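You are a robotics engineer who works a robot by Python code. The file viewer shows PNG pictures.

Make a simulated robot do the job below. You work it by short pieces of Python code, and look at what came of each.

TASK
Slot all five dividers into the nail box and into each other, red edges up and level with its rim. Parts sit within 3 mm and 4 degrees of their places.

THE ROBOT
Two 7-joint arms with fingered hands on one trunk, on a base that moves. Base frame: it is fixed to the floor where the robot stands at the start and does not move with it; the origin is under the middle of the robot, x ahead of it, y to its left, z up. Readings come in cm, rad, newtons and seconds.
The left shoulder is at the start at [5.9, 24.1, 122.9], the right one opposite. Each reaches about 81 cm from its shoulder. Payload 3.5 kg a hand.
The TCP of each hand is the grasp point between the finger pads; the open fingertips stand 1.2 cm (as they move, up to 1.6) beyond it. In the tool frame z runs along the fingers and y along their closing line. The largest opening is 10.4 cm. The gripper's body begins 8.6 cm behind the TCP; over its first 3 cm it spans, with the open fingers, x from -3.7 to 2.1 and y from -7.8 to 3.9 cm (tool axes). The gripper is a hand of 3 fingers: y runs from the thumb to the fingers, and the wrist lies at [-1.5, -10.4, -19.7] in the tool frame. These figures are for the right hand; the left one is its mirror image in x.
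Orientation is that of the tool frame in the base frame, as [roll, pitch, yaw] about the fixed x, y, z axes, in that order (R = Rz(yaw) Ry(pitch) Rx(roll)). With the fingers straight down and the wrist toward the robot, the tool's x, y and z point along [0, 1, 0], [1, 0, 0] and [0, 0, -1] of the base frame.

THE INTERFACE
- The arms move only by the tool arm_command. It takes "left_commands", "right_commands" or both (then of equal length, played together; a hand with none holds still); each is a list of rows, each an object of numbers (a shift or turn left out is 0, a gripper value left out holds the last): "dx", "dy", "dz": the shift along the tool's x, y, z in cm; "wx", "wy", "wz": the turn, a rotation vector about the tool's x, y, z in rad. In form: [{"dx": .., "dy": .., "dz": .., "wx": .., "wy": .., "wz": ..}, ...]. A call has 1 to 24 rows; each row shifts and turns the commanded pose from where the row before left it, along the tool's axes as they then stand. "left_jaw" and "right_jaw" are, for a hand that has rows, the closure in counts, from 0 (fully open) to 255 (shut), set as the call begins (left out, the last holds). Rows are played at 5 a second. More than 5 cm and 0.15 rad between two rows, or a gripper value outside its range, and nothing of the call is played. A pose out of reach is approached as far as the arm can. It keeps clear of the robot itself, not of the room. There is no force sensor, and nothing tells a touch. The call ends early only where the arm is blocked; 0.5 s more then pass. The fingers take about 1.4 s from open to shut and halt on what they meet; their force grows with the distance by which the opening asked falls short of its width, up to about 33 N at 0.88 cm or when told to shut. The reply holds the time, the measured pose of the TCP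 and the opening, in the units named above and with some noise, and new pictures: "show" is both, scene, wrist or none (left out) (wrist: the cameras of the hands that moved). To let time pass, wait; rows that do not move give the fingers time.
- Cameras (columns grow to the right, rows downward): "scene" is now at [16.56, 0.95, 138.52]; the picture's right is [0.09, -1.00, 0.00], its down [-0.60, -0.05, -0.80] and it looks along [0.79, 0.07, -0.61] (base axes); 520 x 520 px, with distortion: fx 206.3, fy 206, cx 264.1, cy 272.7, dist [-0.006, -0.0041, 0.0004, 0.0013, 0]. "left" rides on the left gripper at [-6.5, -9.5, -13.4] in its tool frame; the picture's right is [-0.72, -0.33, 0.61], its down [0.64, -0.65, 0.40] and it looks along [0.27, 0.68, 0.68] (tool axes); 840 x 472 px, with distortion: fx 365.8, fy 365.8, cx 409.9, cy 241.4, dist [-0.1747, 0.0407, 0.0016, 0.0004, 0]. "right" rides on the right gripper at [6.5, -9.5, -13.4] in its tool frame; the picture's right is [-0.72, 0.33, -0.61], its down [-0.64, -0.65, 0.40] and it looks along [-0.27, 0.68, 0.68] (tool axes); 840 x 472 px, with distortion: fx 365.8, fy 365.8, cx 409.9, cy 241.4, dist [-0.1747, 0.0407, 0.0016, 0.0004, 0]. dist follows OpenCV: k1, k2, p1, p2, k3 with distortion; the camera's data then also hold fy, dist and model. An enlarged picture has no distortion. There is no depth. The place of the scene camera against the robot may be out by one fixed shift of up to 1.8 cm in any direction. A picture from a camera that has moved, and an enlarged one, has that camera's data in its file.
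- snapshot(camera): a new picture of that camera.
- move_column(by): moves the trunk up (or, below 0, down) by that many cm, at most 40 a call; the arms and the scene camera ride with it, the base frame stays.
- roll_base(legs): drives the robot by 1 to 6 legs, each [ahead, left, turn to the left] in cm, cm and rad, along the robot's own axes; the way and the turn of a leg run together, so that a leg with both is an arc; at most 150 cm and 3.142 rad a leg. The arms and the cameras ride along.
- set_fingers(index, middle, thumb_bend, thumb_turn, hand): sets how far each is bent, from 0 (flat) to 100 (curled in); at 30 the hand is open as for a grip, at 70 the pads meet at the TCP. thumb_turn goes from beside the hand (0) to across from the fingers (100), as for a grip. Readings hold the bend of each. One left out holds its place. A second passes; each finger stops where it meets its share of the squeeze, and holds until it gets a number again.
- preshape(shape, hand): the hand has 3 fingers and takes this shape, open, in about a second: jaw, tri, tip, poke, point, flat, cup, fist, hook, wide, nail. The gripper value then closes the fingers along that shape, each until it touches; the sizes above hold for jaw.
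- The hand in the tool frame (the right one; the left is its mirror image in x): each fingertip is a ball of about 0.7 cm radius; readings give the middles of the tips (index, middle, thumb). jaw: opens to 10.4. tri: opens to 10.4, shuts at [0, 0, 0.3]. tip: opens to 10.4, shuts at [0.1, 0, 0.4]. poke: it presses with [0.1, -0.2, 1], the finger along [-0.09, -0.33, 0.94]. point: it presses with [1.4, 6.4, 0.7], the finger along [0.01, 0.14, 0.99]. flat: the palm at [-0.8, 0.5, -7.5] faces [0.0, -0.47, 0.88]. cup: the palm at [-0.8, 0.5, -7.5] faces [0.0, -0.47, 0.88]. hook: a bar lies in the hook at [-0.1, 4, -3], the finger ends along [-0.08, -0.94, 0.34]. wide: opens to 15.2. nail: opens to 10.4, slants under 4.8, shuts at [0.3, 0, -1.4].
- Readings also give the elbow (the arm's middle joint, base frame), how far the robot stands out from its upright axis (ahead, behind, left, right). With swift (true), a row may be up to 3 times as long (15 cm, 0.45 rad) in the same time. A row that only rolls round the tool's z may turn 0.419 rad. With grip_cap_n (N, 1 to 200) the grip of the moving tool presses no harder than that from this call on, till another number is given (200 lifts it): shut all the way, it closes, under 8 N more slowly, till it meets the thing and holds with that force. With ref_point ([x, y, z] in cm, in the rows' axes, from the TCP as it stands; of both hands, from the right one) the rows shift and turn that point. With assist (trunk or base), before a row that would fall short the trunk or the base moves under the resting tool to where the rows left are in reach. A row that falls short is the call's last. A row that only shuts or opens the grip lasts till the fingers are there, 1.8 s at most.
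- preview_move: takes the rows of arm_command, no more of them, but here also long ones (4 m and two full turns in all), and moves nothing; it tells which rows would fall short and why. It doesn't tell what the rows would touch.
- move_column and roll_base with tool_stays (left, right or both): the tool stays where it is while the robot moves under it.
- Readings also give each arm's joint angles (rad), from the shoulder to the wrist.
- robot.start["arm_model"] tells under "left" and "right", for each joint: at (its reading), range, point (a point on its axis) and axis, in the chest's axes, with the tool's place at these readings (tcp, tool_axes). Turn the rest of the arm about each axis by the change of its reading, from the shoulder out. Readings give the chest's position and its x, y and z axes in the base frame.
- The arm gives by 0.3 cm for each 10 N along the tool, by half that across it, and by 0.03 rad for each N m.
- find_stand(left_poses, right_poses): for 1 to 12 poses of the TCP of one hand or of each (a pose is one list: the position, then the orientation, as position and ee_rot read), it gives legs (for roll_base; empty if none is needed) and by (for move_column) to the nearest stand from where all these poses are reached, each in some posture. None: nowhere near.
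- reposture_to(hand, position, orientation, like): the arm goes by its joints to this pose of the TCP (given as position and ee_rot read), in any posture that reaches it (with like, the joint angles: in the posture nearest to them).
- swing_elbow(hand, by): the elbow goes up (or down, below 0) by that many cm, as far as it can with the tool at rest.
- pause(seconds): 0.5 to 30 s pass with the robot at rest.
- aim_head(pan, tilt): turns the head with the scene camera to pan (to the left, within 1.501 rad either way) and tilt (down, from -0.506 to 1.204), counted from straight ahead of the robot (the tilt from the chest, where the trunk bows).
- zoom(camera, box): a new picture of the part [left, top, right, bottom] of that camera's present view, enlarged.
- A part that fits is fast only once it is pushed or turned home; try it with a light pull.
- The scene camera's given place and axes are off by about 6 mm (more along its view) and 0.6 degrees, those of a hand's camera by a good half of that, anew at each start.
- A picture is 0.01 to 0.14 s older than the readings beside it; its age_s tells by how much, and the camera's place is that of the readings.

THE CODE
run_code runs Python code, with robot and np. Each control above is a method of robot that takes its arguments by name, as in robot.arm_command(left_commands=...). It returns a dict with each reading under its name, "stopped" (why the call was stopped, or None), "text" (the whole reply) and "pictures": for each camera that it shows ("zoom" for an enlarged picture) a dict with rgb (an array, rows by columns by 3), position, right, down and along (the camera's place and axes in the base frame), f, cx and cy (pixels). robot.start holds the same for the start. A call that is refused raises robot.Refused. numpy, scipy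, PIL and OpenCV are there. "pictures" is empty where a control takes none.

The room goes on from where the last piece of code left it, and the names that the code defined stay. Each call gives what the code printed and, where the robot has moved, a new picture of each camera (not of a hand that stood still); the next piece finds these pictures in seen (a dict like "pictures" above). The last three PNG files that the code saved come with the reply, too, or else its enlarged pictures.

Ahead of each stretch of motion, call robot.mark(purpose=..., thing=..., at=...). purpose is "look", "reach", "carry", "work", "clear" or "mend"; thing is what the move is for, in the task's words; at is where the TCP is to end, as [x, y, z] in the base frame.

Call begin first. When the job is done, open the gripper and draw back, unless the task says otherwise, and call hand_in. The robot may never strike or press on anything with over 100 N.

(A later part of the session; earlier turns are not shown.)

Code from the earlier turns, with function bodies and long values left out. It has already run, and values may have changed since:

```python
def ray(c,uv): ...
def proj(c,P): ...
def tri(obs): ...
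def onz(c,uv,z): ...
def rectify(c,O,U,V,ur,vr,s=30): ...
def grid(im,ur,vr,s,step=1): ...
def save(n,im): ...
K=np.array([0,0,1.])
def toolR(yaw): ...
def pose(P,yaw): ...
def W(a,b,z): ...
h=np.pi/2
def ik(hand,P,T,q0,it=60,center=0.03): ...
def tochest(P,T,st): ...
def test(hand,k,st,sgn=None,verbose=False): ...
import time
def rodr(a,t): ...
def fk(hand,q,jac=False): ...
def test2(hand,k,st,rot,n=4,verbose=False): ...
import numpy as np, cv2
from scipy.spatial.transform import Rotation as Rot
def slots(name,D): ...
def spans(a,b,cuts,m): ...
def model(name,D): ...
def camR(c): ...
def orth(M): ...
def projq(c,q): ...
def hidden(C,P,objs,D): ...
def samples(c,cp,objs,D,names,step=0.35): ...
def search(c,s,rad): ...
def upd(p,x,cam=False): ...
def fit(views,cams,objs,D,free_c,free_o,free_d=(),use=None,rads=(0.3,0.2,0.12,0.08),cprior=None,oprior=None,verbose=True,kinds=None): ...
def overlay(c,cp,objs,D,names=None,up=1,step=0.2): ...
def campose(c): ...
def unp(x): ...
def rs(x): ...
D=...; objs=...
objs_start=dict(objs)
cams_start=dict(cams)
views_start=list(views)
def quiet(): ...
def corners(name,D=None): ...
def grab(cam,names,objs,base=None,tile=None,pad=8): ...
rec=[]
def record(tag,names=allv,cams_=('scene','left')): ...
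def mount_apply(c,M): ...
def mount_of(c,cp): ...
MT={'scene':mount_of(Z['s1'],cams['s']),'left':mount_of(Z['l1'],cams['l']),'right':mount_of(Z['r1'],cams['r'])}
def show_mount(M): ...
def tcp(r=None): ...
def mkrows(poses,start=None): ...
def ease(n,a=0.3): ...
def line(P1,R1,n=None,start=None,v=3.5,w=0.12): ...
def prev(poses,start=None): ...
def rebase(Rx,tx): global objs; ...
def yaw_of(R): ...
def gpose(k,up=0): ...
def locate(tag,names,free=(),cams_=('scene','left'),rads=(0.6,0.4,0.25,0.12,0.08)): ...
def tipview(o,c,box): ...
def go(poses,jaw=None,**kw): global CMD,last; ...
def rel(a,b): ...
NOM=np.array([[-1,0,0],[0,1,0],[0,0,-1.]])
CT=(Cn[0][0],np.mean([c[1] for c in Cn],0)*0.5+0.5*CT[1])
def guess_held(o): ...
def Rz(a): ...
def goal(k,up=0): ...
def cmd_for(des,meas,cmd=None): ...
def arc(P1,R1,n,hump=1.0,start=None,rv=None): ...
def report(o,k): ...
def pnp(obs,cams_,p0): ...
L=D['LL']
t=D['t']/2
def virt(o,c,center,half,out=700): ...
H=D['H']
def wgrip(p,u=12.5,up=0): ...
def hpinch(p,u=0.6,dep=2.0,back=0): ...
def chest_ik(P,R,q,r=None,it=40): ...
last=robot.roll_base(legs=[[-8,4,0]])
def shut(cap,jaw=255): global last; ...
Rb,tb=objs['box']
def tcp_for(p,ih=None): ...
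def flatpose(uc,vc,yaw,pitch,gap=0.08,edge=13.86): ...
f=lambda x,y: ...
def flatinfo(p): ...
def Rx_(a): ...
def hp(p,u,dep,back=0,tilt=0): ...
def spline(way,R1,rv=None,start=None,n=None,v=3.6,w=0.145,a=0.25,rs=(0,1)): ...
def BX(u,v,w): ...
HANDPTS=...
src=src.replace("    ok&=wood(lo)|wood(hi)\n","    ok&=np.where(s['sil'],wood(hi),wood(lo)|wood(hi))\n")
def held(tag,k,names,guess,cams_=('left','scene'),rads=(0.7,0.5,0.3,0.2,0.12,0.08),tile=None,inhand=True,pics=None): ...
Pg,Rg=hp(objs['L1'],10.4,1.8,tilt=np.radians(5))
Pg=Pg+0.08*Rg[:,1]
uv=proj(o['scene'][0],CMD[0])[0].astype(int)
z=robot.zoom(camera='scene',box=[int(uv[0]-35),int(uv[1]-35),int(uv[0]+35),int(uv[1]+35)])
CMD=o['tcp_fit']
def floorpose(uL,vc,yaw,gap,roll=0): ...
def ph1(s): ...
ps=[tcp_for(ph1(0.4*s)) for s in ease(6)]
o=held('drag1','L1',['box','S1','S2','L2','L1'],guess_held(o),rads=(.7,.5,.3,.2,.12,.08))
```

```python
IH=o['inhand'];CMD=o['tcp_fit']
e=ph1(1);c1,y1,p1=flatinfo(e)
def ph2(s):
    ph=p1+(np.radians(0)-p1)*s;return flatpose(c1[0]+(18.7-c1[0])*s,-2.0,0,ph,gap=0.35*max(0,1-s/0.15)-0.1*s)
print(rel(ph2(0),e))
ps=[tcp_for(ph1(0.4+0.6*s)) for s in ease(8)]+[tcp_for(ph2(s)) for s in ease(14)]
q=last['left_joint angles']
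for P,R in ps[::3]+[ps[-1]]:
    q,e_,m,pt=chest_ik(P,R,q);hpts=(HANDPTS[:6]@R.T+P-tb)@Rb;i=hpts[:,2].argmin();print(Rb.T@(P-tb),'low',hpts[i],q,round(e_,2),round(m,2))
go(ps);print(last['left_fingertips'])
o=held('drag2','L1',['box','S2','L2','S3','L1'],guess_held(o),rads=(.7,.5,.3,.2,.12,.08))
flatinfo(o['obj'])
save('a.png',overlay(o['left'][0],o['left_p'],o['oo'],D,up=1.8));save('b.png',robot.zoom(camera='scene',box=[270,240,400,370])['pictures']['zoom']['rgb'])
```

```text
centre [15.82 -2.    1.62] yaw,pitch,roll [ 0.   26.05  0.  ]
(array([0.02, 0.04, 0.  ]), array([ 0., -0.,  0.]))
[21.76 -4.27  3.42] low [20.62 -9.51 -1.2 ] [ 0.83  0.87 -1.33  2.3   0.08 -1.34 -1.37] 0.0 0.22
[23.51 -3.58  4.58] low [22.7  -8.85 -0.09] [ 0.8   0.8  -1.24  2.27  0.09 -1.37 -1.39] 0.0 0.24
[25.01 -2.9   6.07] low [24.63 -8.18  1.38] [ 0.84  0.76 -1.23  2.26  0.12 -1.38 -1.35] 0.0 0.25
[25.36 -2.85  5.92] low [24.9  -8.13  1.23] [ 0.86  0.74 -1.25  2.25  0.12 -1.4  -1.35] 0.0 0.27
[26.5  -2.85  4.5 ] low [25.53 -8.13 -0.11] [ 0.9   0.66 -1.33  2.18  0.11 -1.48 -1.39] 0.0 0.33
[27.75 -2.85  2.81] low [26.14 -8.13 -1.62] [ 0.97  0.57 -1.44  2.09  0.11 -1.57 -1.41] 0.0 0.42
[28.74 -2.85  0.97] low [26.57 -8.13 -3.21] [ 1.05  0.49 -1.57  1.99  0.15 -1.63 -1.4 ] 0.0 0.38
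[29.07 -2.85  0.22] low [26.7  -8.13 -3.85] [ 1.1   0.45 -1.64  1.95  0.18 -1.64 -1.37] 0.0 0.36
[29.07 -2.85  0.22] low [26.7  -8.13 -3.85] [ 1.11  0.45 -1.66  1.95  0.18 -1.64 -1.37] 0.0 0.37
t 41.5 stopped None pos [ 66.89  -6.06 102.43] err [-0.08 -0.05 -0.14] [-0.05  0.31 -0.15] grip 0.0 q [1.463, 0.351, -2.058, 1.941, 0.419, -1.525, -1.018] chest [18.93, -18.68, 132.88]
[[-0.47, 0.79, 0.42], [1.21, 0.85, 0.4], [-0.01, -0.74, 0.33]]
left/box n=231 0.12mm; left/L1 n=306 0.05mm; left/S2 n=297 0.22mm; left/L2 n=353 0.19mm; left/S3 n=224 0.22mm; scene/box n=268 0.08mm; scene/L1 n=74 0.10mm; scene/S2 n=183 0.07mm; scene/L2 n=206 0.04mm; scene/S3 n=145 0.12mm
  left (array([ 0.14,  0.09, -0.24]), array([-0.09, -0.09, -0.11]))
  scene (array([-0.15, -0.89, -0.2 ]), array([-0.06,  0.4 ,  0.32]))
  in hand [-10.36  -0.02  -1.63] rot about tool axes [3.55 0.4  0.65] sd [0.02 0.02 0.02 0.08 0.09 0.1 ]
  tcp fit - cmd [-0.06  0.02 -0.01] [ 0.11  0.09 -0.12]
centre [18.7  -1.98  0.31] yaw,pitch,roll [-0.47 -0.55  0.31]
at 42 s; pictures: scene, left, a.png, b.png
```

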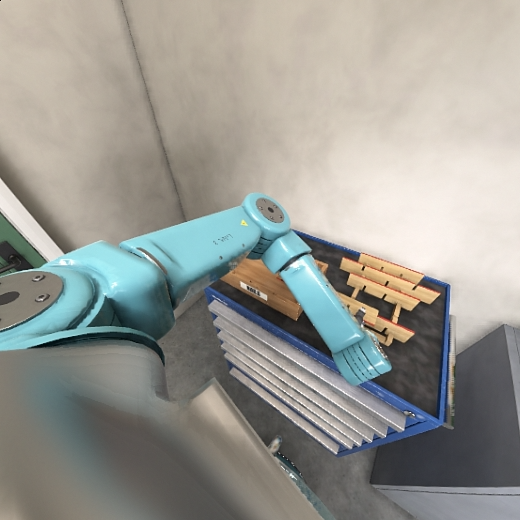

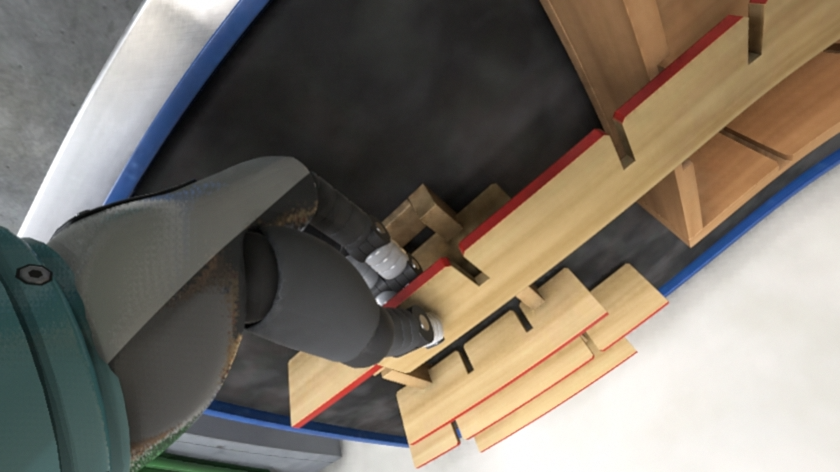

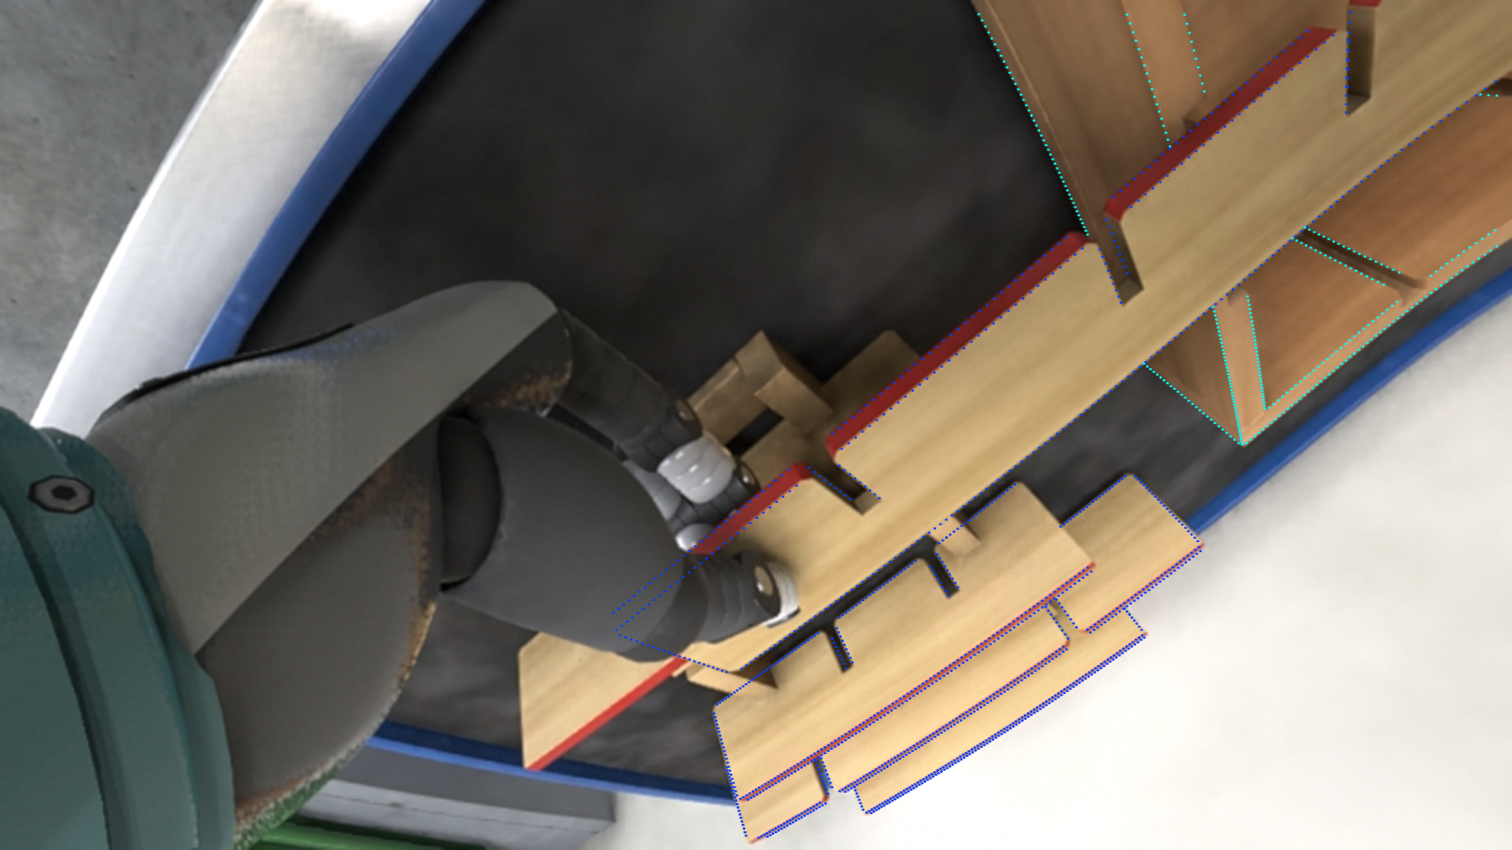

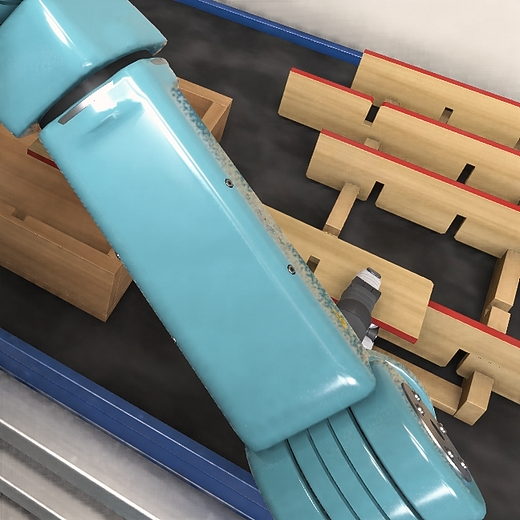

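```python
CMD=o['tcp_fit'];objs['L1']=o['obj']
def opn(jaw):
    global last
    last=robot.arm_command(left_commands=[{}],left_jaw=jaw);print('t',last['time'],'grip',last['left_grip_width'],last['left_fingertips'])
opn(195)
o=held('letgo','L1',['box','S2','L2','S3','L1'],objs['L1'],rads=(.5,.3,.2,.12,.08),inhand=False,cams_=('left',))
c,yw,pt=flatinfo(o['obj']);objs['L1']=o['obj'];CMD=o['tcp_fit']
assert abs(c[2]-.25)<.3 and abs(c[0]-18.7)<.5
Pg,Rg=hp(objs['L1'],0.7,1.95,tilt=np.radians(2));Pg=Pg+0.03*Rg[:,1]
mid=hp(objs['L1'],4.0,1.4,tilt=np.radians(3))[0]
robot.mark(purpose='mend',thing='fallen long divider',at=[float(x) for x in Pg])
go(spline([mid,Pg],Rg,n=7,a=.3))
shut(7)
o=held('pinchMid','L1',['box','S2','L2','S3','L1'],objs['L1'],rads=(.5,.3,.2,.12,.08),inhand=False)
flatinfo(o['obj'])
save('a.png',overlay(o['left'][0],o['left_p'],o['oo'],D,up=1.8))
```

```text
t 42.9 grip 2.35 [[-0.62, 2.04, 0.4], [1.13, 2.0, 0.36], [0.0, -2.07, 0.28]]
left/box n=233 0.11mm; left/L1 n=293 0.05mm; left/S2 n=284 0.22mm; left/L2 n=353 0.19mm; left/S3 n=224 0.24mm
  left (array([ 0.13,  0.08, -0.24]), array([-0.08, -0.08, -0.11]))
  in hand [-10.34   0.02  -1.62] rot about tool axes [3.57 0.16 1.15] sd [0.02 0.02 0.02 0.13 0.1  0.17]
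  tcp fit - cmd [0.   0.01 0.02] [-0.04 -0.02  0.  ]
centre [18.71 -1.96  0.28] yaw,pitch,roll [-0.25 -1.01  0.28]
t 44.7 stopped None pos [ 65.32   3.48 102.27] err [ 0.12 -0.02 -0.32] [-0.43  0.36 -0.05] grip 2.36 q [1.504, 0.644, -2.182, 2.133, 0.244, -1.457, -1.021] chest [18.92, -18.67, 132.88]
t 46.4 grip 0.19 [[-0.68, 0.57, 0.56], [1.1, 0.62, 0.4], [0.03, -1.05, 0.29]] [69.0, 70.0, 68.0, 100.0]
left/box n=422 0.06mm; left/L1 n=317 0.07mm; left/S2 n=217 0.30mm; left/L2 n=272 0.22mm; left/S3 n=197 0.20mm; scene/box n=414 0.07mm; scene/L1 n=199 0.11mm; scene/S2 n=185 0.08mm; scene/L2 n=206 0.05mm; scene/S3 n=145 0.12mm
  left (array([ 0.13,  0.07, -0.16]), array([-0.03, -0.01,  0.02]))
  scene (array([-0.12, -0.91, -0.22]), array([-0.04,  0.42,  0.32]))
  in hand [-0.74 -0.06 -1.86] rot about tool axes [5.54 2.5  0.9 ] sd [0.01 0.01 0.02 0.05 0.09 0.07]
  tcp fit - cmd [ 0.03  0.04 -0.11] [-0.34  0.16  0.07]
centre [18.75 -1.84  0.42] yaw,pitch,roll [-2.68 -1.62 -2.98]
at 47 s; pictures: scene, left, a.png
```

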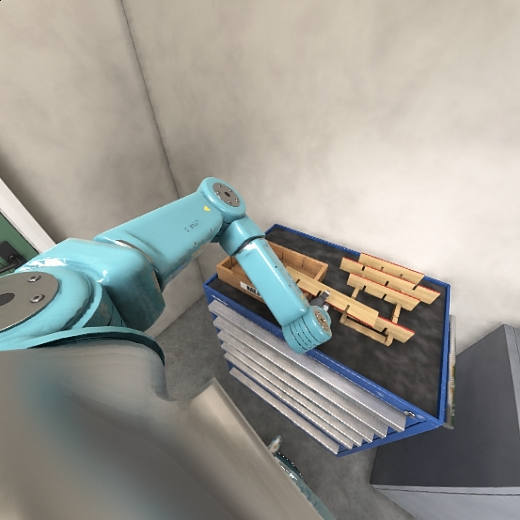

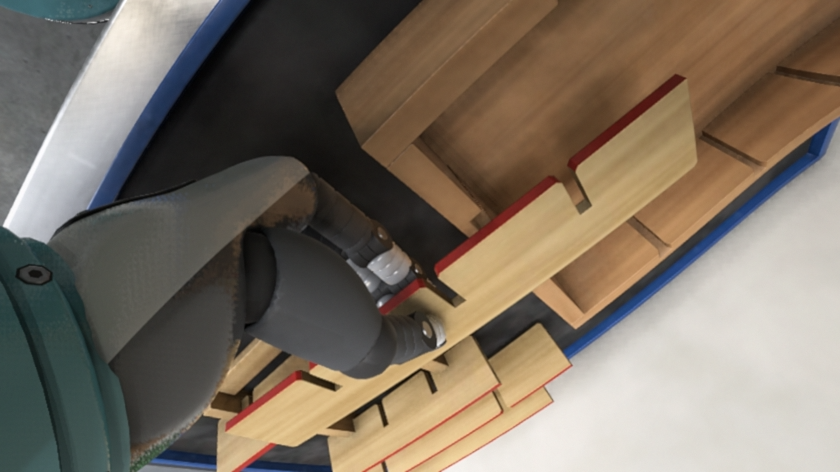

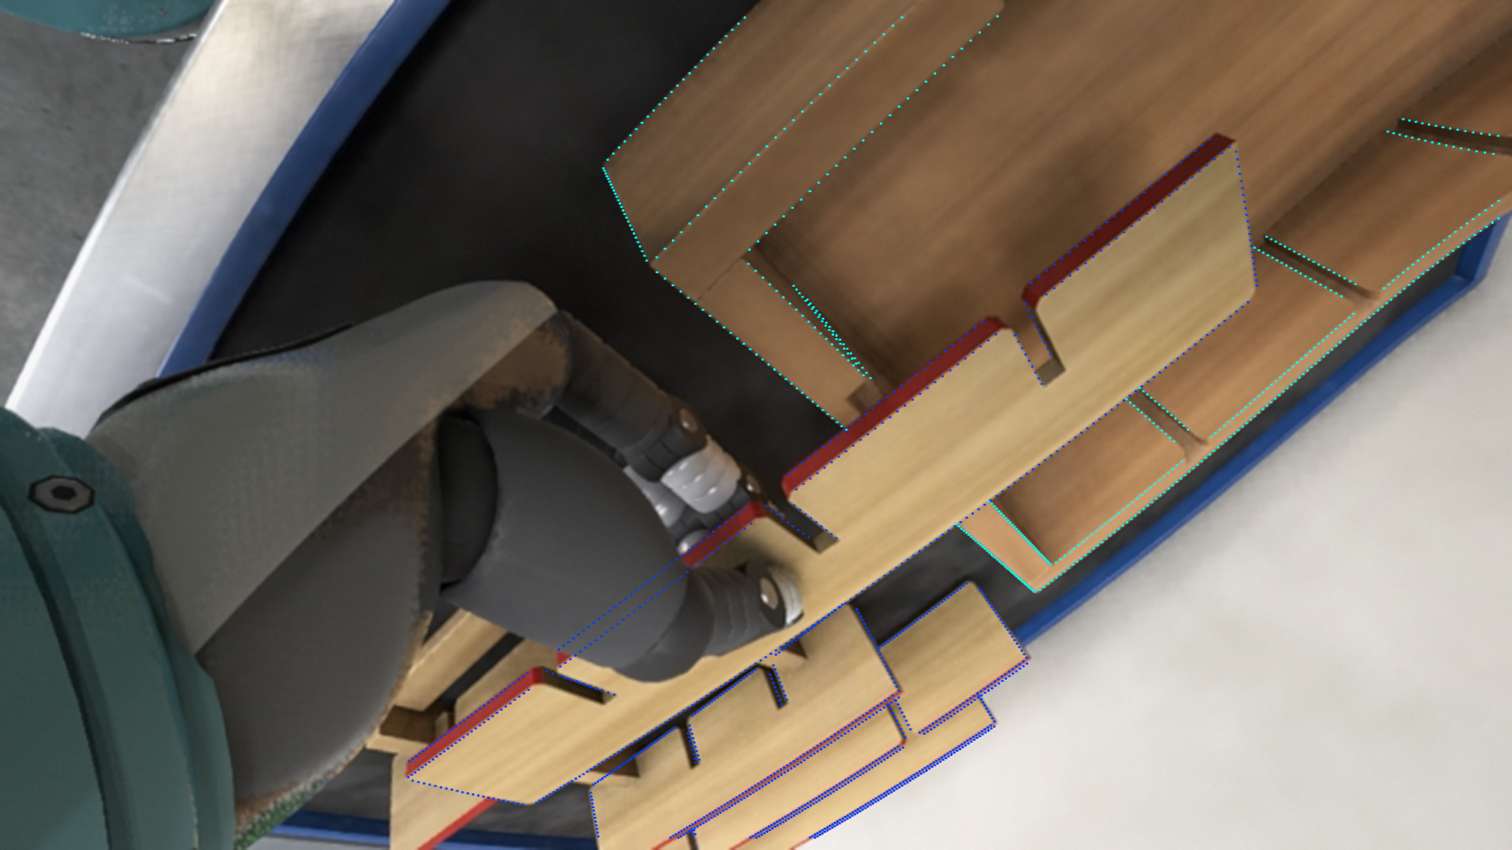

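```python
CMD=o['tcp_fit']
robot.mark(purpose='carry',thing='long divider with three slots up',at=[float(x) for x in BX(0.7,D['v1'],4)])
go(line(CMD[0]+1.2*K,CMD[1],n=3,start=CMD));print(last['left_fingertips'])
o=held('lift2','L1',['box','S2','L2','S3','L1'],guess_held(o),rads=(.9,.6,.4,.2,.12,.08))
flatinfo(o['obj'])
save('a.png',overlay(o['left'][0],o['left_p'],o['oo'],D,up=1.8))
```

```text
t 47.5 stopped None pos [ 65.1    3.33 103.66] err [-0.13 -0.21 -0.02] [-0.06  0.33 -0.06] grip 0.18 q [1.543, 0.648, -2.189, 2.159, 0.276, -1.466, -1.021] chest [18.93, -18.6, 133.02]
[[-0.63, 0.58, 0.36], [1.1, 0.62, 0.4], [0.03, -1.05, 0.29]]
left/box n=363 0.07mm; left/L1 n=314 0.08mm; left/S2 n=181 0.28mm; left/L2 n=288 0.20mm; left/S3 n=205 0.19mm; scene/box n=411 0.07mm; scene/L1 n=194 0.07mm; scene/S2 n=185 0.07mm; scene/L2 n=207 0.05mm; scene/S3 n=145 0.12mm
  left (array([ 0.17, -0.01, -0.29]), array([-0.08, -0.1 ,  0.1 ]))
  scene (array([-0.13, -0.92, -0.22]), array([-0.03,  0.42,  0.32]))
  in hand [-0.69 -0.12 -1.9 ] rot about tool axes [4.92 1.5  1.38] sd [0.01 0.01 0.02 0.05 0.09 0.07]
  tcp fit - cmd [-0.04 -0.03  0.08] [ 0.02 -0.   -0.02]
centre [18.77 -1.92  1.73] yaw,pitch,roll [-1.7  -2.11 -2.38]
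at 48 s; pictures: scene, left, a.png
```

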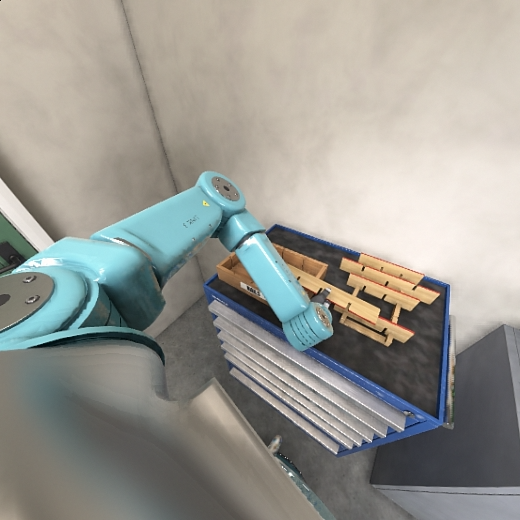

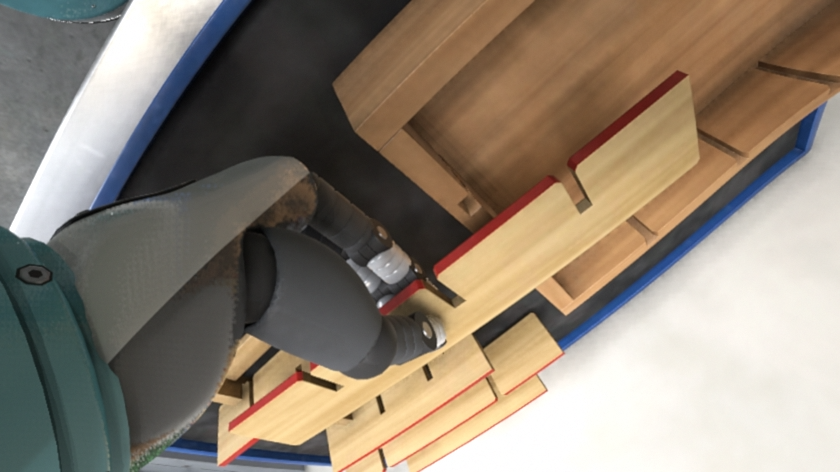

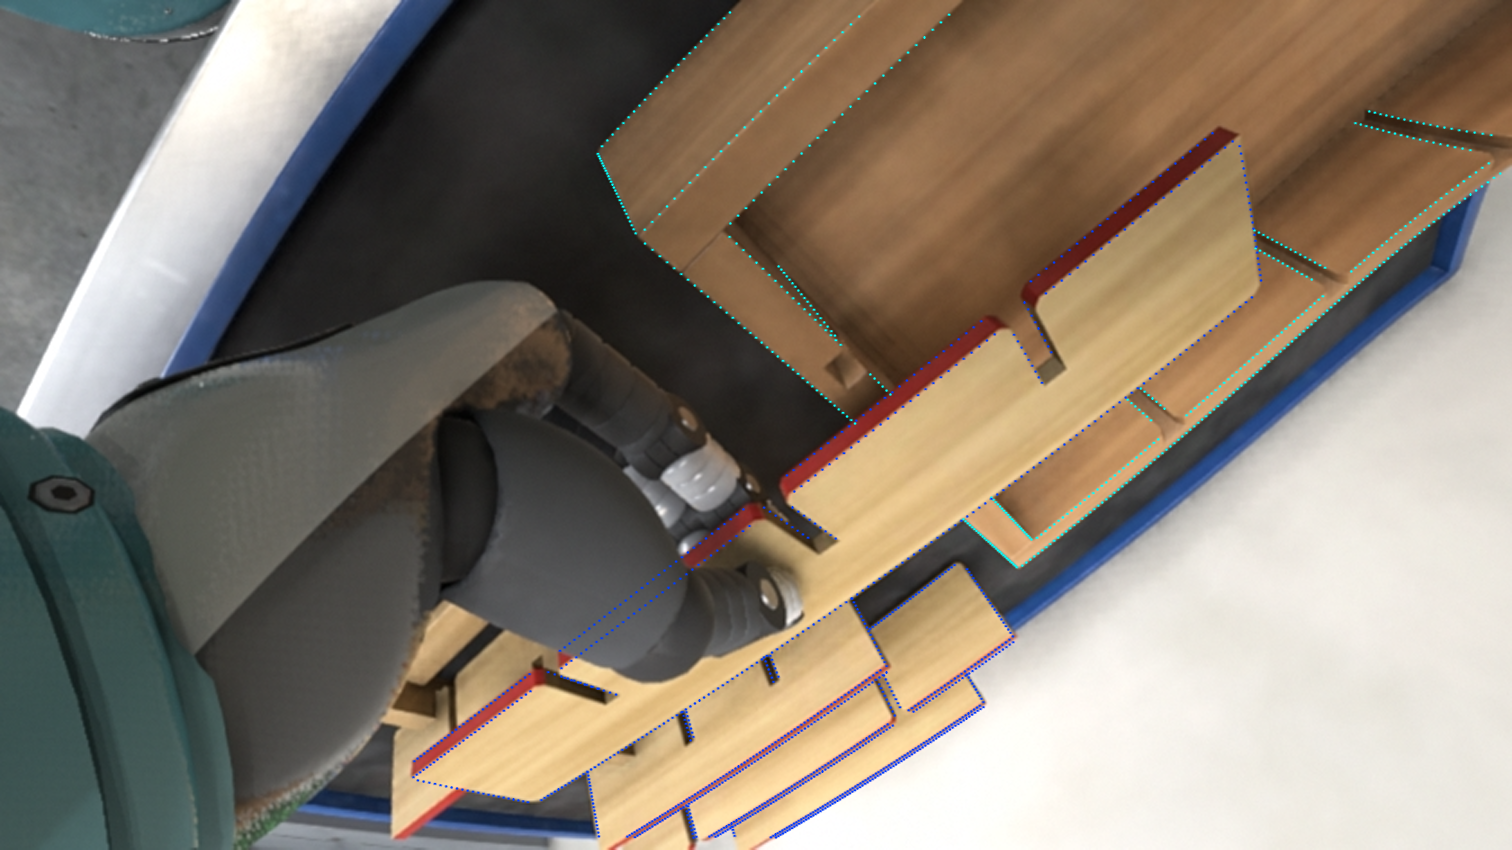

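```python
CMD=o['tcp_fit'];IH=o['inhand']
P1,R1=tcp_for(goal('L1',H+1.0));print(Rb.T@(P1-tb),Rb.T@R1)
ps=spline([BX(19,-2.7,5.2),BX(11,-3.5,6.6),P1+0.6*K+Rb@[2,0,0],P1],R1,n=22,a=.25,rs=(0.04,0.95))
def check(ps,k,ih,step=2):
    q=last['left_joint angles']
    for P,R in ps[::step]+[ps[-1]]:
        q,e_,m,pt=chest_ik(P,R,q);hpts=(HANDPTS[:6]@R.T+P-tb)@Rb;i=hpts[:,2].argmin()
        cs_=((corners(k)@ih[0].T+ih[1])@R.T+P-tb)@Rb
        print(Rb.T@(P-tb),'hand low',hpts[i],'plate low',cs_[:,2].min().round(2),q,round(e_,2),round(m,2))
check(ps,'L1',IH);prev(ps+[tcp_for(goal('L1',-.2))],CMD)
```

```text
[ 0.65 -4.6   4.18] [[ 1.    0.03 -0.03]
 [ 0.02 -1.   -0.09]
 [-0.03  0.09 -1.  ]]
[19.39 -2.56  1.57] hand low [22.12 -7.76 -2.64] plate low 0.96 [ 0.92  0.78 -1.45  2.17  0.06 -1.56 -1.54] 0.0 0.34
[19.35 -2.58  2.83] hand low [22.08 -7.84 -1.29] plate low 2.26 [ 0.97  0.79 -1.46  2.2   0.13 -1.59 -1.54] 0.0 0.31
[19.11 -2.66  4.85] hand low [21.87 -8.49  1.59] plate low 3.98 [ 1.31  0.81 -1.66  2.23  0.5  -1.55 -1.44] 0.0 0.29
[17.92 -2.85  5.79] hand low [20.73 -9.21  3.84] plate low 4.35 [ 1.46  0.86 -1.65  2.18  0.87 -1.48 -1.55] 0.0 0.34
[14.96 -3.12  6.34] hand low [17.82 -9.73  5.79] plate low 4.38 [ 1.53  0.94 -1.61  2.09  1.19 -1.46 -1.74] 0.0 0.43
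[11.65 -3.43  6.59] hand low [14.55 -9.99  7.46] plate low 4.18 [ 1.59  0.99 -1.61  1.94  1.46 -1.51 -1.95] 0.0 0.5
[ 8.95 -3.78  6.42] hand low [11.89 -9.99  8.67] plate low 3.65 [ 1.65  0.98 -1.67  1.75  1.69 -1.59 -2.14] 0.0 0.42
[ 6.28 -4.21  5.82] hand low [ 9.26 -9.77  9.33] plate low 2.8 [ 1.7   0.93 -1.79  1.53  1.88 -1.68 -2.32] 0.0 0.32
[ 3.64 -4.53  5.05] hand low [ 6.65 -9.2   9.67] plate low 1.89 [ 1.73  0.84 -1.94  1.26  2.05 -1.8  -2.52] 0.0 0.2
[ 1.72 -4.61  4.52] hand low [ 4.76 -8.5   9.8 ] plate low 1.34 [ 1.71  0.73 -2.07  1.    2.16 -1.92 -2.69] 0.0 0.09
[ 0.77 -4.6   4.22] hand low [ 3.8  -8.49  9.5 ] plate low 1.04 [ 1.7   0.75 -2.07  0.99  2.14 -1.92 -2.71] 0.0 0.09
[ 0.65 -4.6   4.18] hand low [ 3.68 -8.48  9.46] plate low 1.0 [ 1.7   0.75 -2.07  0.99  2.14 -1.92 -2.72] 0.0 0.08
every row is in reach
left fingertips at the last pose, as now bent (base frame): [[58.6, 21.8, 99.8], [58.9, 20.1, 99.7], [60.3, 21.5, 99.7]]
at 48 s; pictures: scene
```

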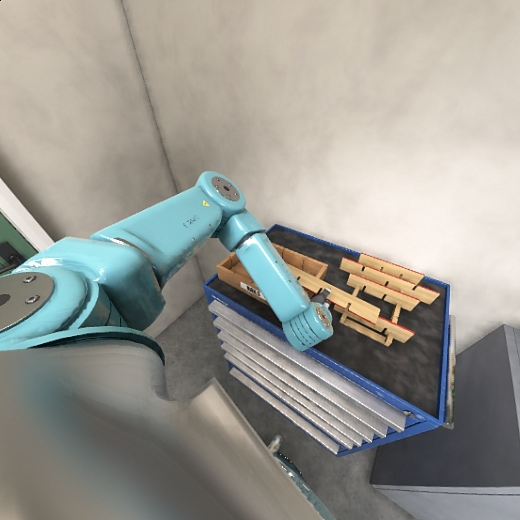

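```python
robot.mark(purpose='carry',thing='long divider with three slots up',at=[float(x) for x in tcp_for(goal('L1'))[0]])
go(ps);print(last['left_fingertips'])
o=held('overL1b','L1',['box','L1'],guess_held(o),rads=(.9,.6,.4,.2,.12,.08));report(o,'L1')
save('a.png',overlay(o['left'][0],o['left_p'],o['oo'],D,up=1.8));save('b.png',overlay(o['scene'][1][0],o['scene_p'],o['oo'],D,up=2))
```

```text
t 52.2 stopped None pos [ 59.2   21.33 106.31] err [-0.02 -0.06 -0.22] [ 0.29  0.16 -0.02] grip 0.06 q [1.66, 0.747, -2.004, 0.972, 2.098, -1.941, -2.709] chest [18.92, -18.63, 133.25]
[[-0.63, 0.58, 0.36], [1.16, 0.6, 0.41], [-0.02, -1.16, 0.32]]
left/box n=175 0.16mm; left/L1 n=265 0.08mm; scene/box n=686 0.08mm; scene/L1 n=241 0.16mm
  left (array([-0.02, -0.5 , -0.09]), array([ 0.27, -0.17, -0.16]))
  scene (array([-0.12, -1.1 , -0.27]), array([0.12, 0.42, 0.28]))
  in hand [-0.79 -0.29 -1.86] rot about tool axes [1.58 2.74 0.1 ] sd [0.01 0.02 0.01 0.06 0.13 0.04]
  tcp fit - cmd [-0.29  0.12 -0.02] [ 0.37 -0.47 -0.08]
L1 top centre off [-0.27 -0.11  6.01] deg [-2.76 -0.98  1.3 ] bottom ends (along, across, z) [-0.18 -0.68  0.7 ] [-0.19 -0.02  1.17]
at 52 s; pictures: scene, left, a.png, b.png
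```

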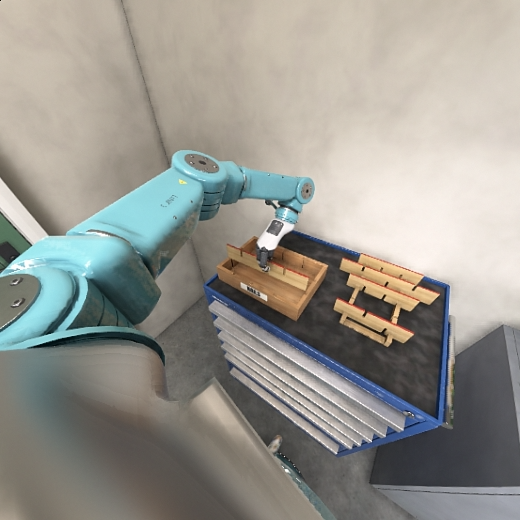

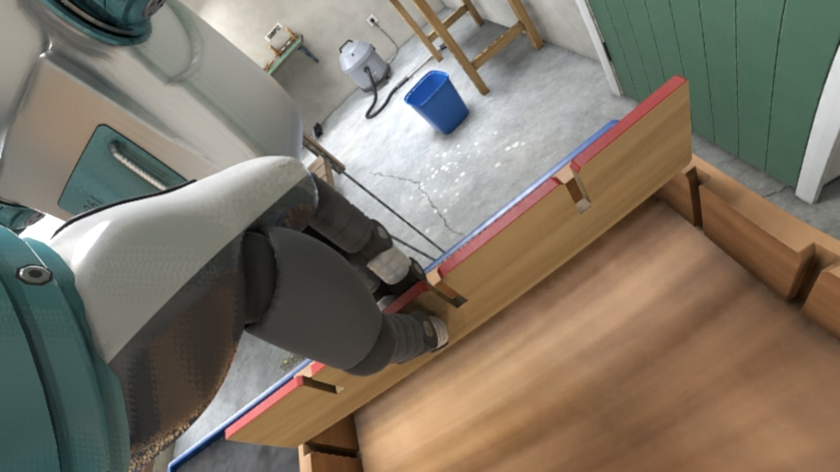

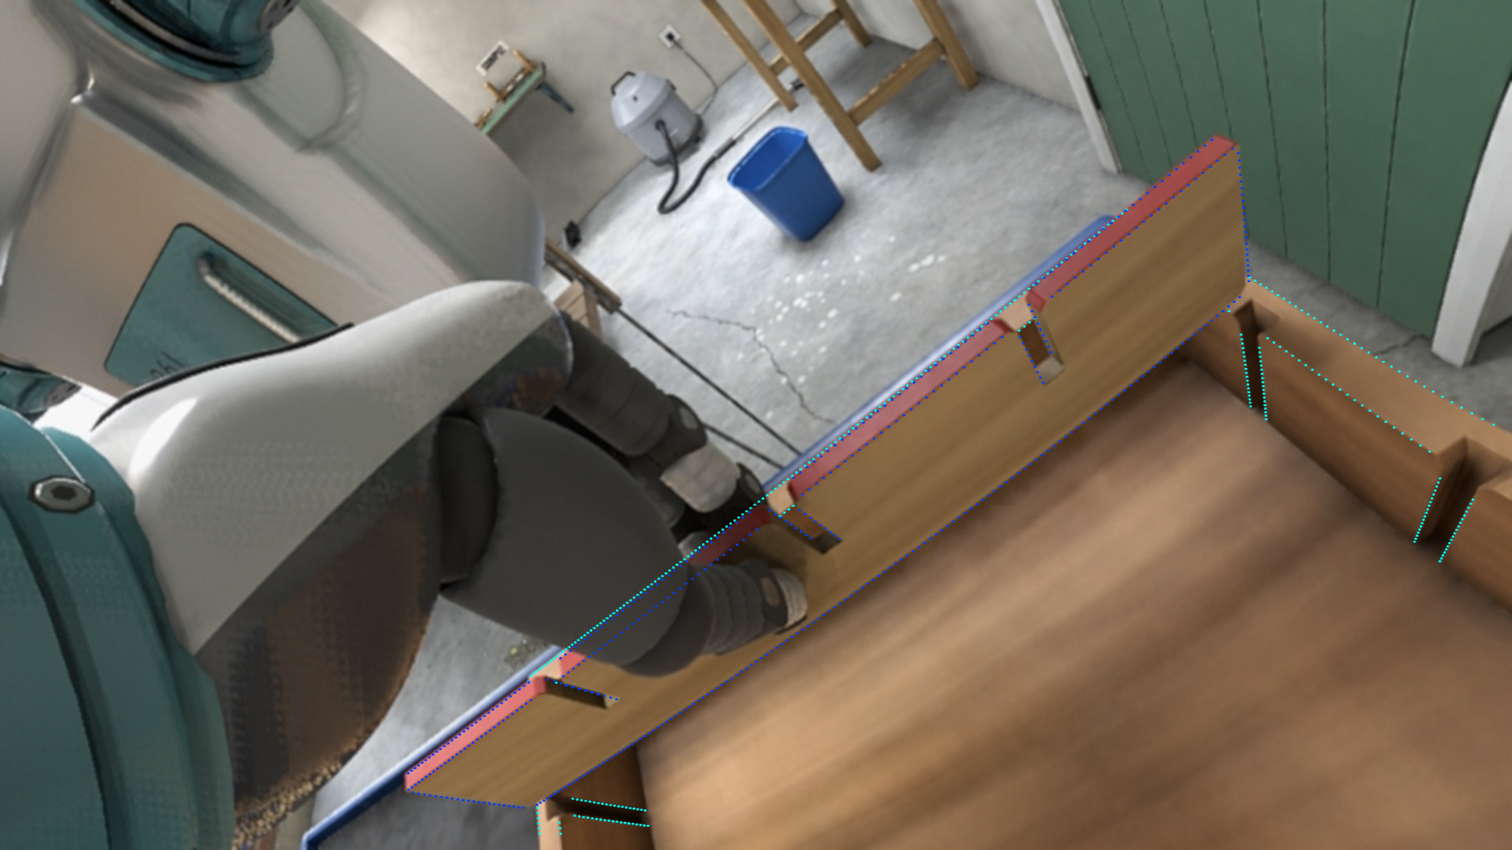

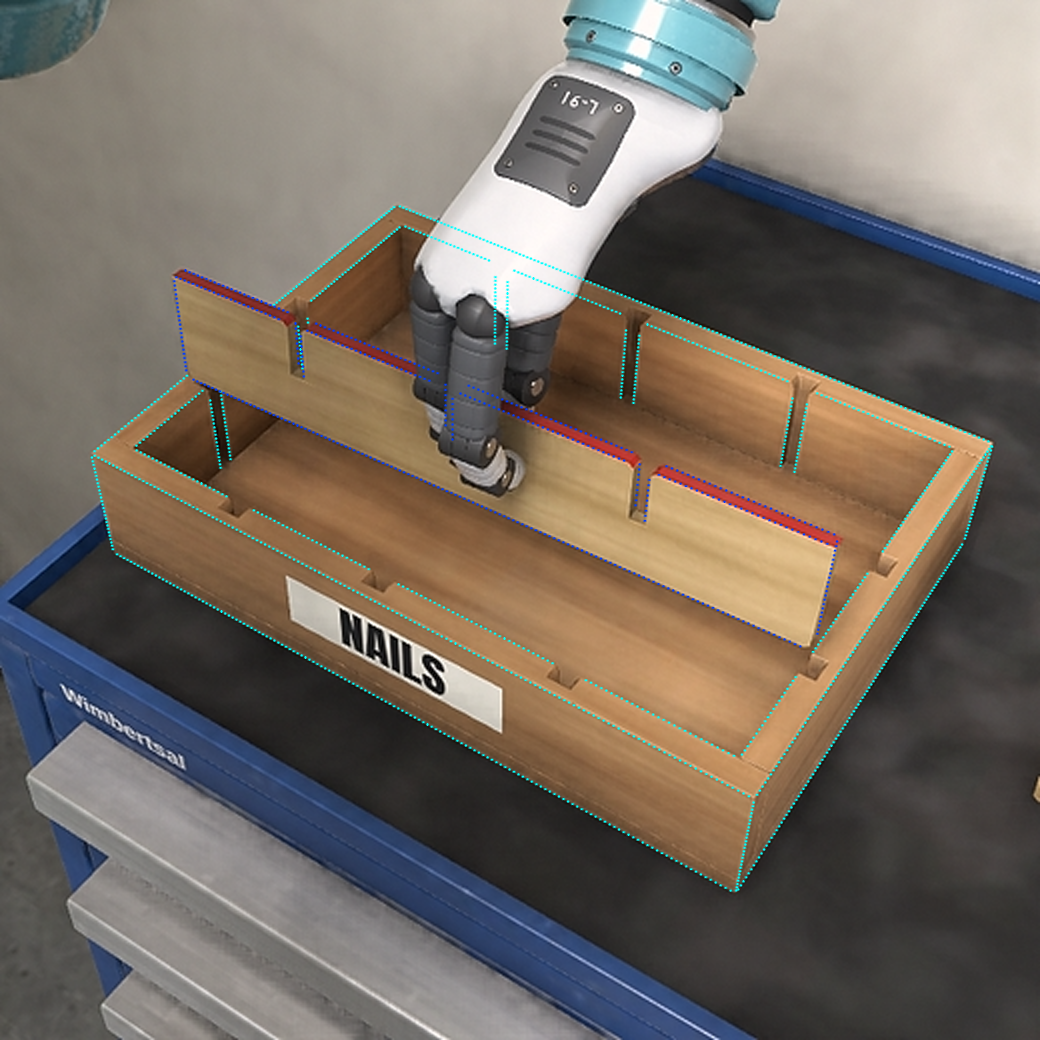

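```python
src=src.replace("}[name]","}[name[:2]]").replace("if name=='box':","if name[:3]=='box':")
src=src.replace("""        for c,k in views:
            for s in samples(c,cams[k],objs,D,use):""","""        for vw in views:
            c,k=vw[:2];sub={n:objs[n] for n in vw[2]} if len(vw)>2 else objs
            for s in samples(c,cams[k],sub,D,[n for n in use if n in sub]):""")
open('efit.py','w').write(src);exec(src)
tags={o['tag']:o for o in rec}
G={'box':objs['box']};Cg={};Vg=[];cpg={}
for j,tg in enumerate(['overEnd','front','drag1','pinchMid','lift2','overL1b']):
    oo=tags[tg];n='L1_%d'%j;G[n]=oo['obj']
    for c in('left','scene'):
        k=c+str(j);Cg[k]=oo[c+'_p'];cpg[k]=(Cg[k],.3,.01);Vg+=[(z,k,['box',n]) for z in oo[c][1]]
# start views, box only
Rs,ts=objs_start['box'];dR=objs['box'][0]@Rs.T
for k in 'srl':
    R_,p_=cams_start[k];Cg[k]=(R_@dR.T,dR@(p_-ts)+objs['box'][1]);cpg[k]=(Cg[k],.3,.01)
for n in['L1','S1','S2']:
    R_,p_=objs_start[n];G[n+'_s']=(dR@R_,dR@(p_-ts)+objs['box'][1])
Vg+=[(z,k,['box','L1_s','S1_s','S2_s']) for z,k in views_start]
t0=time.time()
Cg2,G2,D2,inf=fit(Vg,Cg,G,D,list(Cg),[n for n in G if n!='box'],[k for k in D if k not in('gd','sd','Lu')],rads=(0.12,0.08),cprior=cpg)
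print(time.time()-t0,{k:round(float(v),3) for k,v in D2.items()})
Dold=D;D=D2;oo={'obj':G2['L1_5']};report(oo,'L1')
for j in range(6): print(j,show_mount(mount_of(tags[['overEnd','front','drag1','pinchMid','lift2','overL1b'][j]]['left'][0],Cg2['left%d'%j])))
```

```text
left0/box n=215 0.04mm; left0/L1_0 n=204 0.07mm; scene0/box n=402 0.07mm; scene0/L1_0 n=249 0.09mm; left1/box n=488 0.03mm; left1/L1_1 n=307 0.06mm; scene1/box n=401 0.09mm; scene1/L1_1 n=223 0.12mm; left2/box n=313 0.06mm; left2/L1_2 n=240 0.06mm; scene2/box n=380 0.08mm; scene2/L1_2 n=122 0.08mm; left3/box n=423 0.07mm; left3/L1_3 n=316 0.05mm; scene3/box n=414 0.08mm; scene3/L1_3 n=199 0.06mm; left4/box n=383 0.07mm; left4/L1_4 n=315 0.06mm; scene4/box n=412 0.07mm; scene4/L1_4 n=194 0.04mm; left5/box n=176 0.15mm; left5/L1_5 n=265 0.07mm; scene5/box n=686 0.08mm; scene5/L1_5 n=240 0.07mm; s/box n=1307 0.09mm; s/L1_s n=263 0.07mm; s/S1_s n=181 0.09mm; s/S2_s n=141 0.08mm; r/box n=853 0.08mm; r/L1_s n=733 0.06mm; r/S1_s n=488 0.05mm; r/S2_s n=498 0.09mm; l/box n=594 0.11mm; l/L1_s n=288 0.08mm; l/S1_s n=205 0.05mm; l/S2_s n=186 0.11mm
41.65325593948364 {'Lu': 15.053, 'Lv': 10.525, 'wall': 1.193, 'Hb': 5.82, 'H': 5.045, 't': 0.572, 'LL': 14.208, 'LS': 9.715, 'g': 0.674, 'gd': 0.6, 'u1': -8.208, 'u2': -1.188, 'u3': 7.039, 'v1': -4.322, 'v2': 1.696, 'sd': 2.5}
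L1 top centre off [-0.27 -0.11  5.99] deg [-2.66 -0.98  1.3 ] bottom ends (along, across, z) [-0.18 -0.67  0.72] [-0.19 -0.01  1.19]
0 (array([-0.11, -0.13, -0.17]), array([-0.2 ,  0.06,  0.04]))
1 (array([ 0.13,  0.12, -0.13]), array([-0.18, -0.02,  0.02]))
2 (array([ 0.08,  0.2 , -0.24]), array([-0.1 ,  0.02, -0.  ]))
3 (array([ 0.15,  0.09, -0.17]), array([-0.1 ,  0.07,  0.02]))
4 (array([ 0.2 ,  0.02, -0.31]), array([-0.16,  0.01,  0.1 ]))
5 (array([ 0. , -0.5, -0.1]), array([ 0.26, -0.13, -0.16]))
at 52 s; pictures: none, as the robot has not moved
```

```python
o=tags['overL1b'];o['obj']=G2['L1_5']
P1,R1=cmd_for(goal('L1',H+0.4),o['obj'])
go(line(P1,R1,n=3,start=CMD));print(last['left_fingertips']);H=D['H'];L=D['LL'];t=D['t']/2
o=held('overL1c','L1',['box','L1'],guess_held(o),rads=(.5,.3,.2,.12,.08));report(o,'L1')
def endviews(o,k,cams_=('left','scene'),half=3.2):
    ims=[];Lk=D['LL'] if k[0]=='L' else D['LS'];g=goal(k)
    for c in cams_:
        row=[]
        for s in(-1,1):
            Pe=g[0]@np.array([s*Lk,0,0.3])+g[1];cp=o[c+'_p'];q=((Pe-cp[1])@cp[0].T)[None];b=o[c][0];uv=projq(b,q)[0];hw=half*b['f']/np.linalg.norm(q)
            hh,ww=b['rgb'].shape[:2];bx=[int(max(0,uv[0]-hw)),int(max(0,uv[1]-hw)),int(min(ww,uv[0]+hw)),int(min(hh,uv[1]+hw))]
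            if bx[2]-bx[0]<8 or bx[3]-bx[1]<8: row.append(np.zeros((500,500,3),np.uint8));continue
            z=robot.zoom(camera=c,box=bx)['pictures']['zoom'];im=overlay(z,cp,o['oo'],D,step=.25);hh,ww=im.shape[:2];m=min(hh,ww)
            row.append(cv2.resize(im[(hh-m)//2:(hh+m)//2,(ww-m)//2:(ww+m)//2],(500,500),interpolation=cv2.INTER_CUBIC))
        ims.append(np.hstack(row))
    return np.vstack(ims)
save('a.png',endviews(o,'L1'))
```

```text
t 53.2 stopped None pos [ 59.43  21.2  105.77] err [-0.01  0.01 -0.23] [ 0.28  0.3  -0.  ] grip 0.06 q [1.669, 0.761, -2.002, 1.031, 2.066, -1.895, -2.684] chest [18.91, -18.63, 133.25]
[[-0.63, 0.58, 0.36], [1.16, 0.6, 0.41], [0.0, -1.11, 0.3]]
left/box n=231 0.11mm; left/L1 n=259 0.08mm; scene/box n=685 0.08mm; scene/L1 n=239 0.08mm
  left (array([ 0.04, -0.33, -0.11]), array([ 0.03,  0.01, -0.06]))
  scene (array([-0.15, -1.06, -0.27]), array([0.09, 0.4 , 0.3 ]))
  in hand [-0.79 -0.26 -1.81] rot about tool axes [1.81 2.77 0.09] sd [0.01 0.02 0.01 0.06 0.12 0.04]
  tcp fit - cmd [-0.17  0.12  0.05] [ 0.26 -0.02  0.06]
L1 top centre off [0.04 0.09 5.54] deg [-0.35 -0.03  0.14] bottom ends (along, across, z) [0.04 0.03 0.49] [0.04 0.09 0.5 ]
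at 53 s; pictures: scene, left, a.png
```

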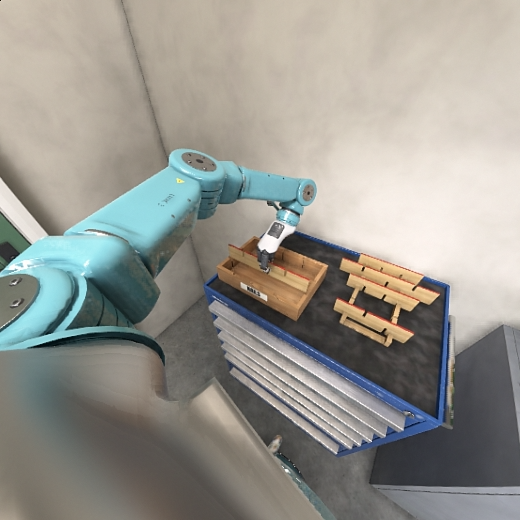

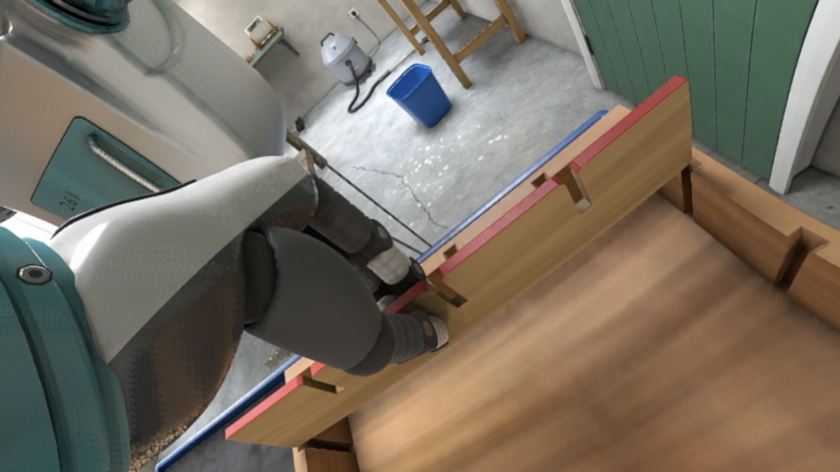

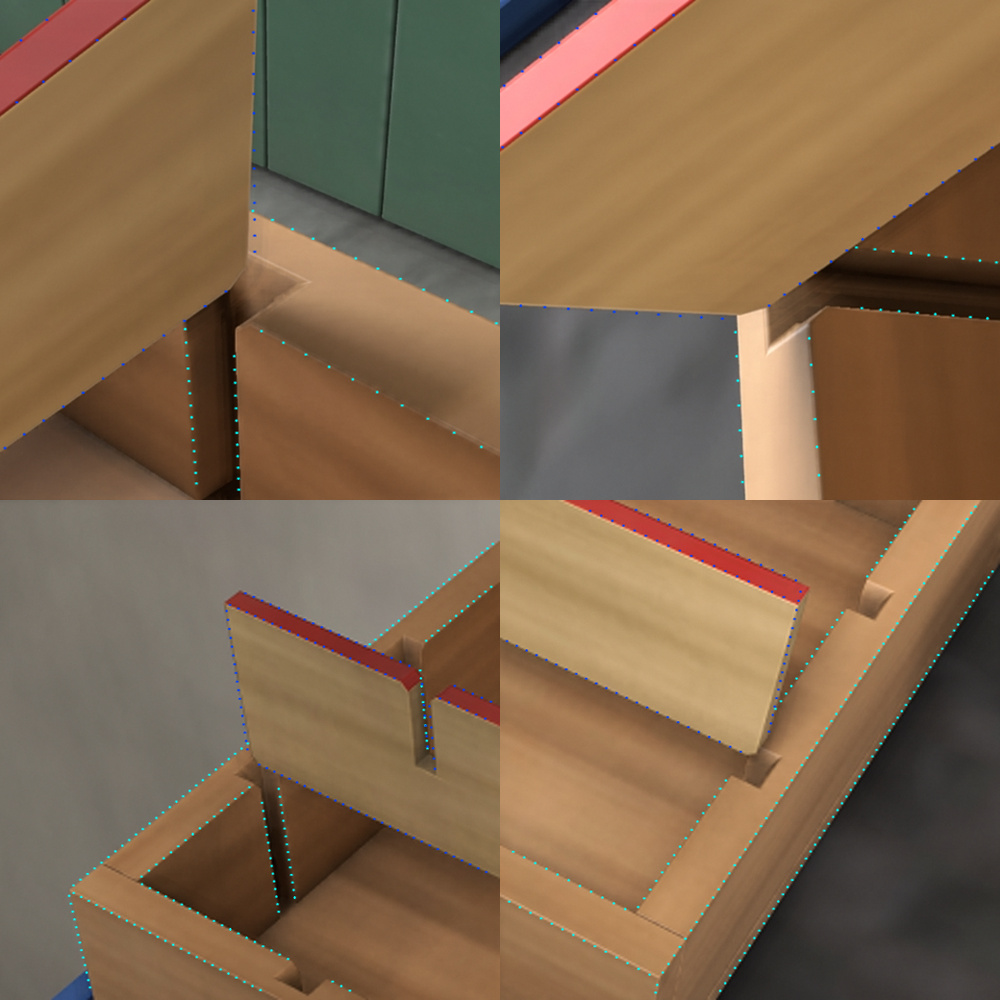

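```python
P1,R1=cmd_for(goal('L1',H-1.6),o['obj']);P0,_=cmd_for(goal('L1',H+0.1),o['obj'])
go([(P0,R1),(P0-.4*K,R1),(P0-.9*K,R1),(P0-1.4*K,R1),(P1,R1)]);print(last['left_fingertips'])
o=held('inL1a','L1',['box','L1'],guess_held(o),rads=(.5,.3,.2,.12,.08));report(o,'L1')
save('a.png',endviews(o,'L1'))
```

```text
t 54.5 stopped None pos [ 59.46  21.2  103.91] err [ 0.11 -0.01  0.  ] [0.08 0.02 0.11] grip 0.06 q [1.625, 0.757, -1.993, 1.025, 2.049, -1.85, -2.695] chest [18.92, -18.64, 133.25]
[[-0.63, 0.58, 0.36], [1.17, 0.66, 0.34], [0.0, -1.11, 0.3]]
left/box n=237 0.13mm; left/L1 n=251 0.07mm; scene/box n=705 0.08mm; scene/L1 n=227 0.09mm
  left (array([-0.07, -0.42,  0.01]), array([ 0.03, -0.08, -0.09]))
  scene (array([-0.14, -1.07, -0.27]), array([0.1 , 0.42, 0.29]))
  in hand [-0.78 -0.26 -1.81] rot about tool axes [1.74 2.88 0.26] sd [0.01 0.01 0.01 0.06 0.12 0.04]
  tcp fit - cmd [-0.13  0.05  0.03] [ 0.19 -0.4   0.16]
L1 top centre off [0.08 0.01 3.43] deg [ 0.28 -0.25 -0.06] bottom ends (along, across, z) [ 0.1   0.05 -1.68] [ 0.1   0.02 -1.56]
at 55 s; pictures: scene, left, a.png
```

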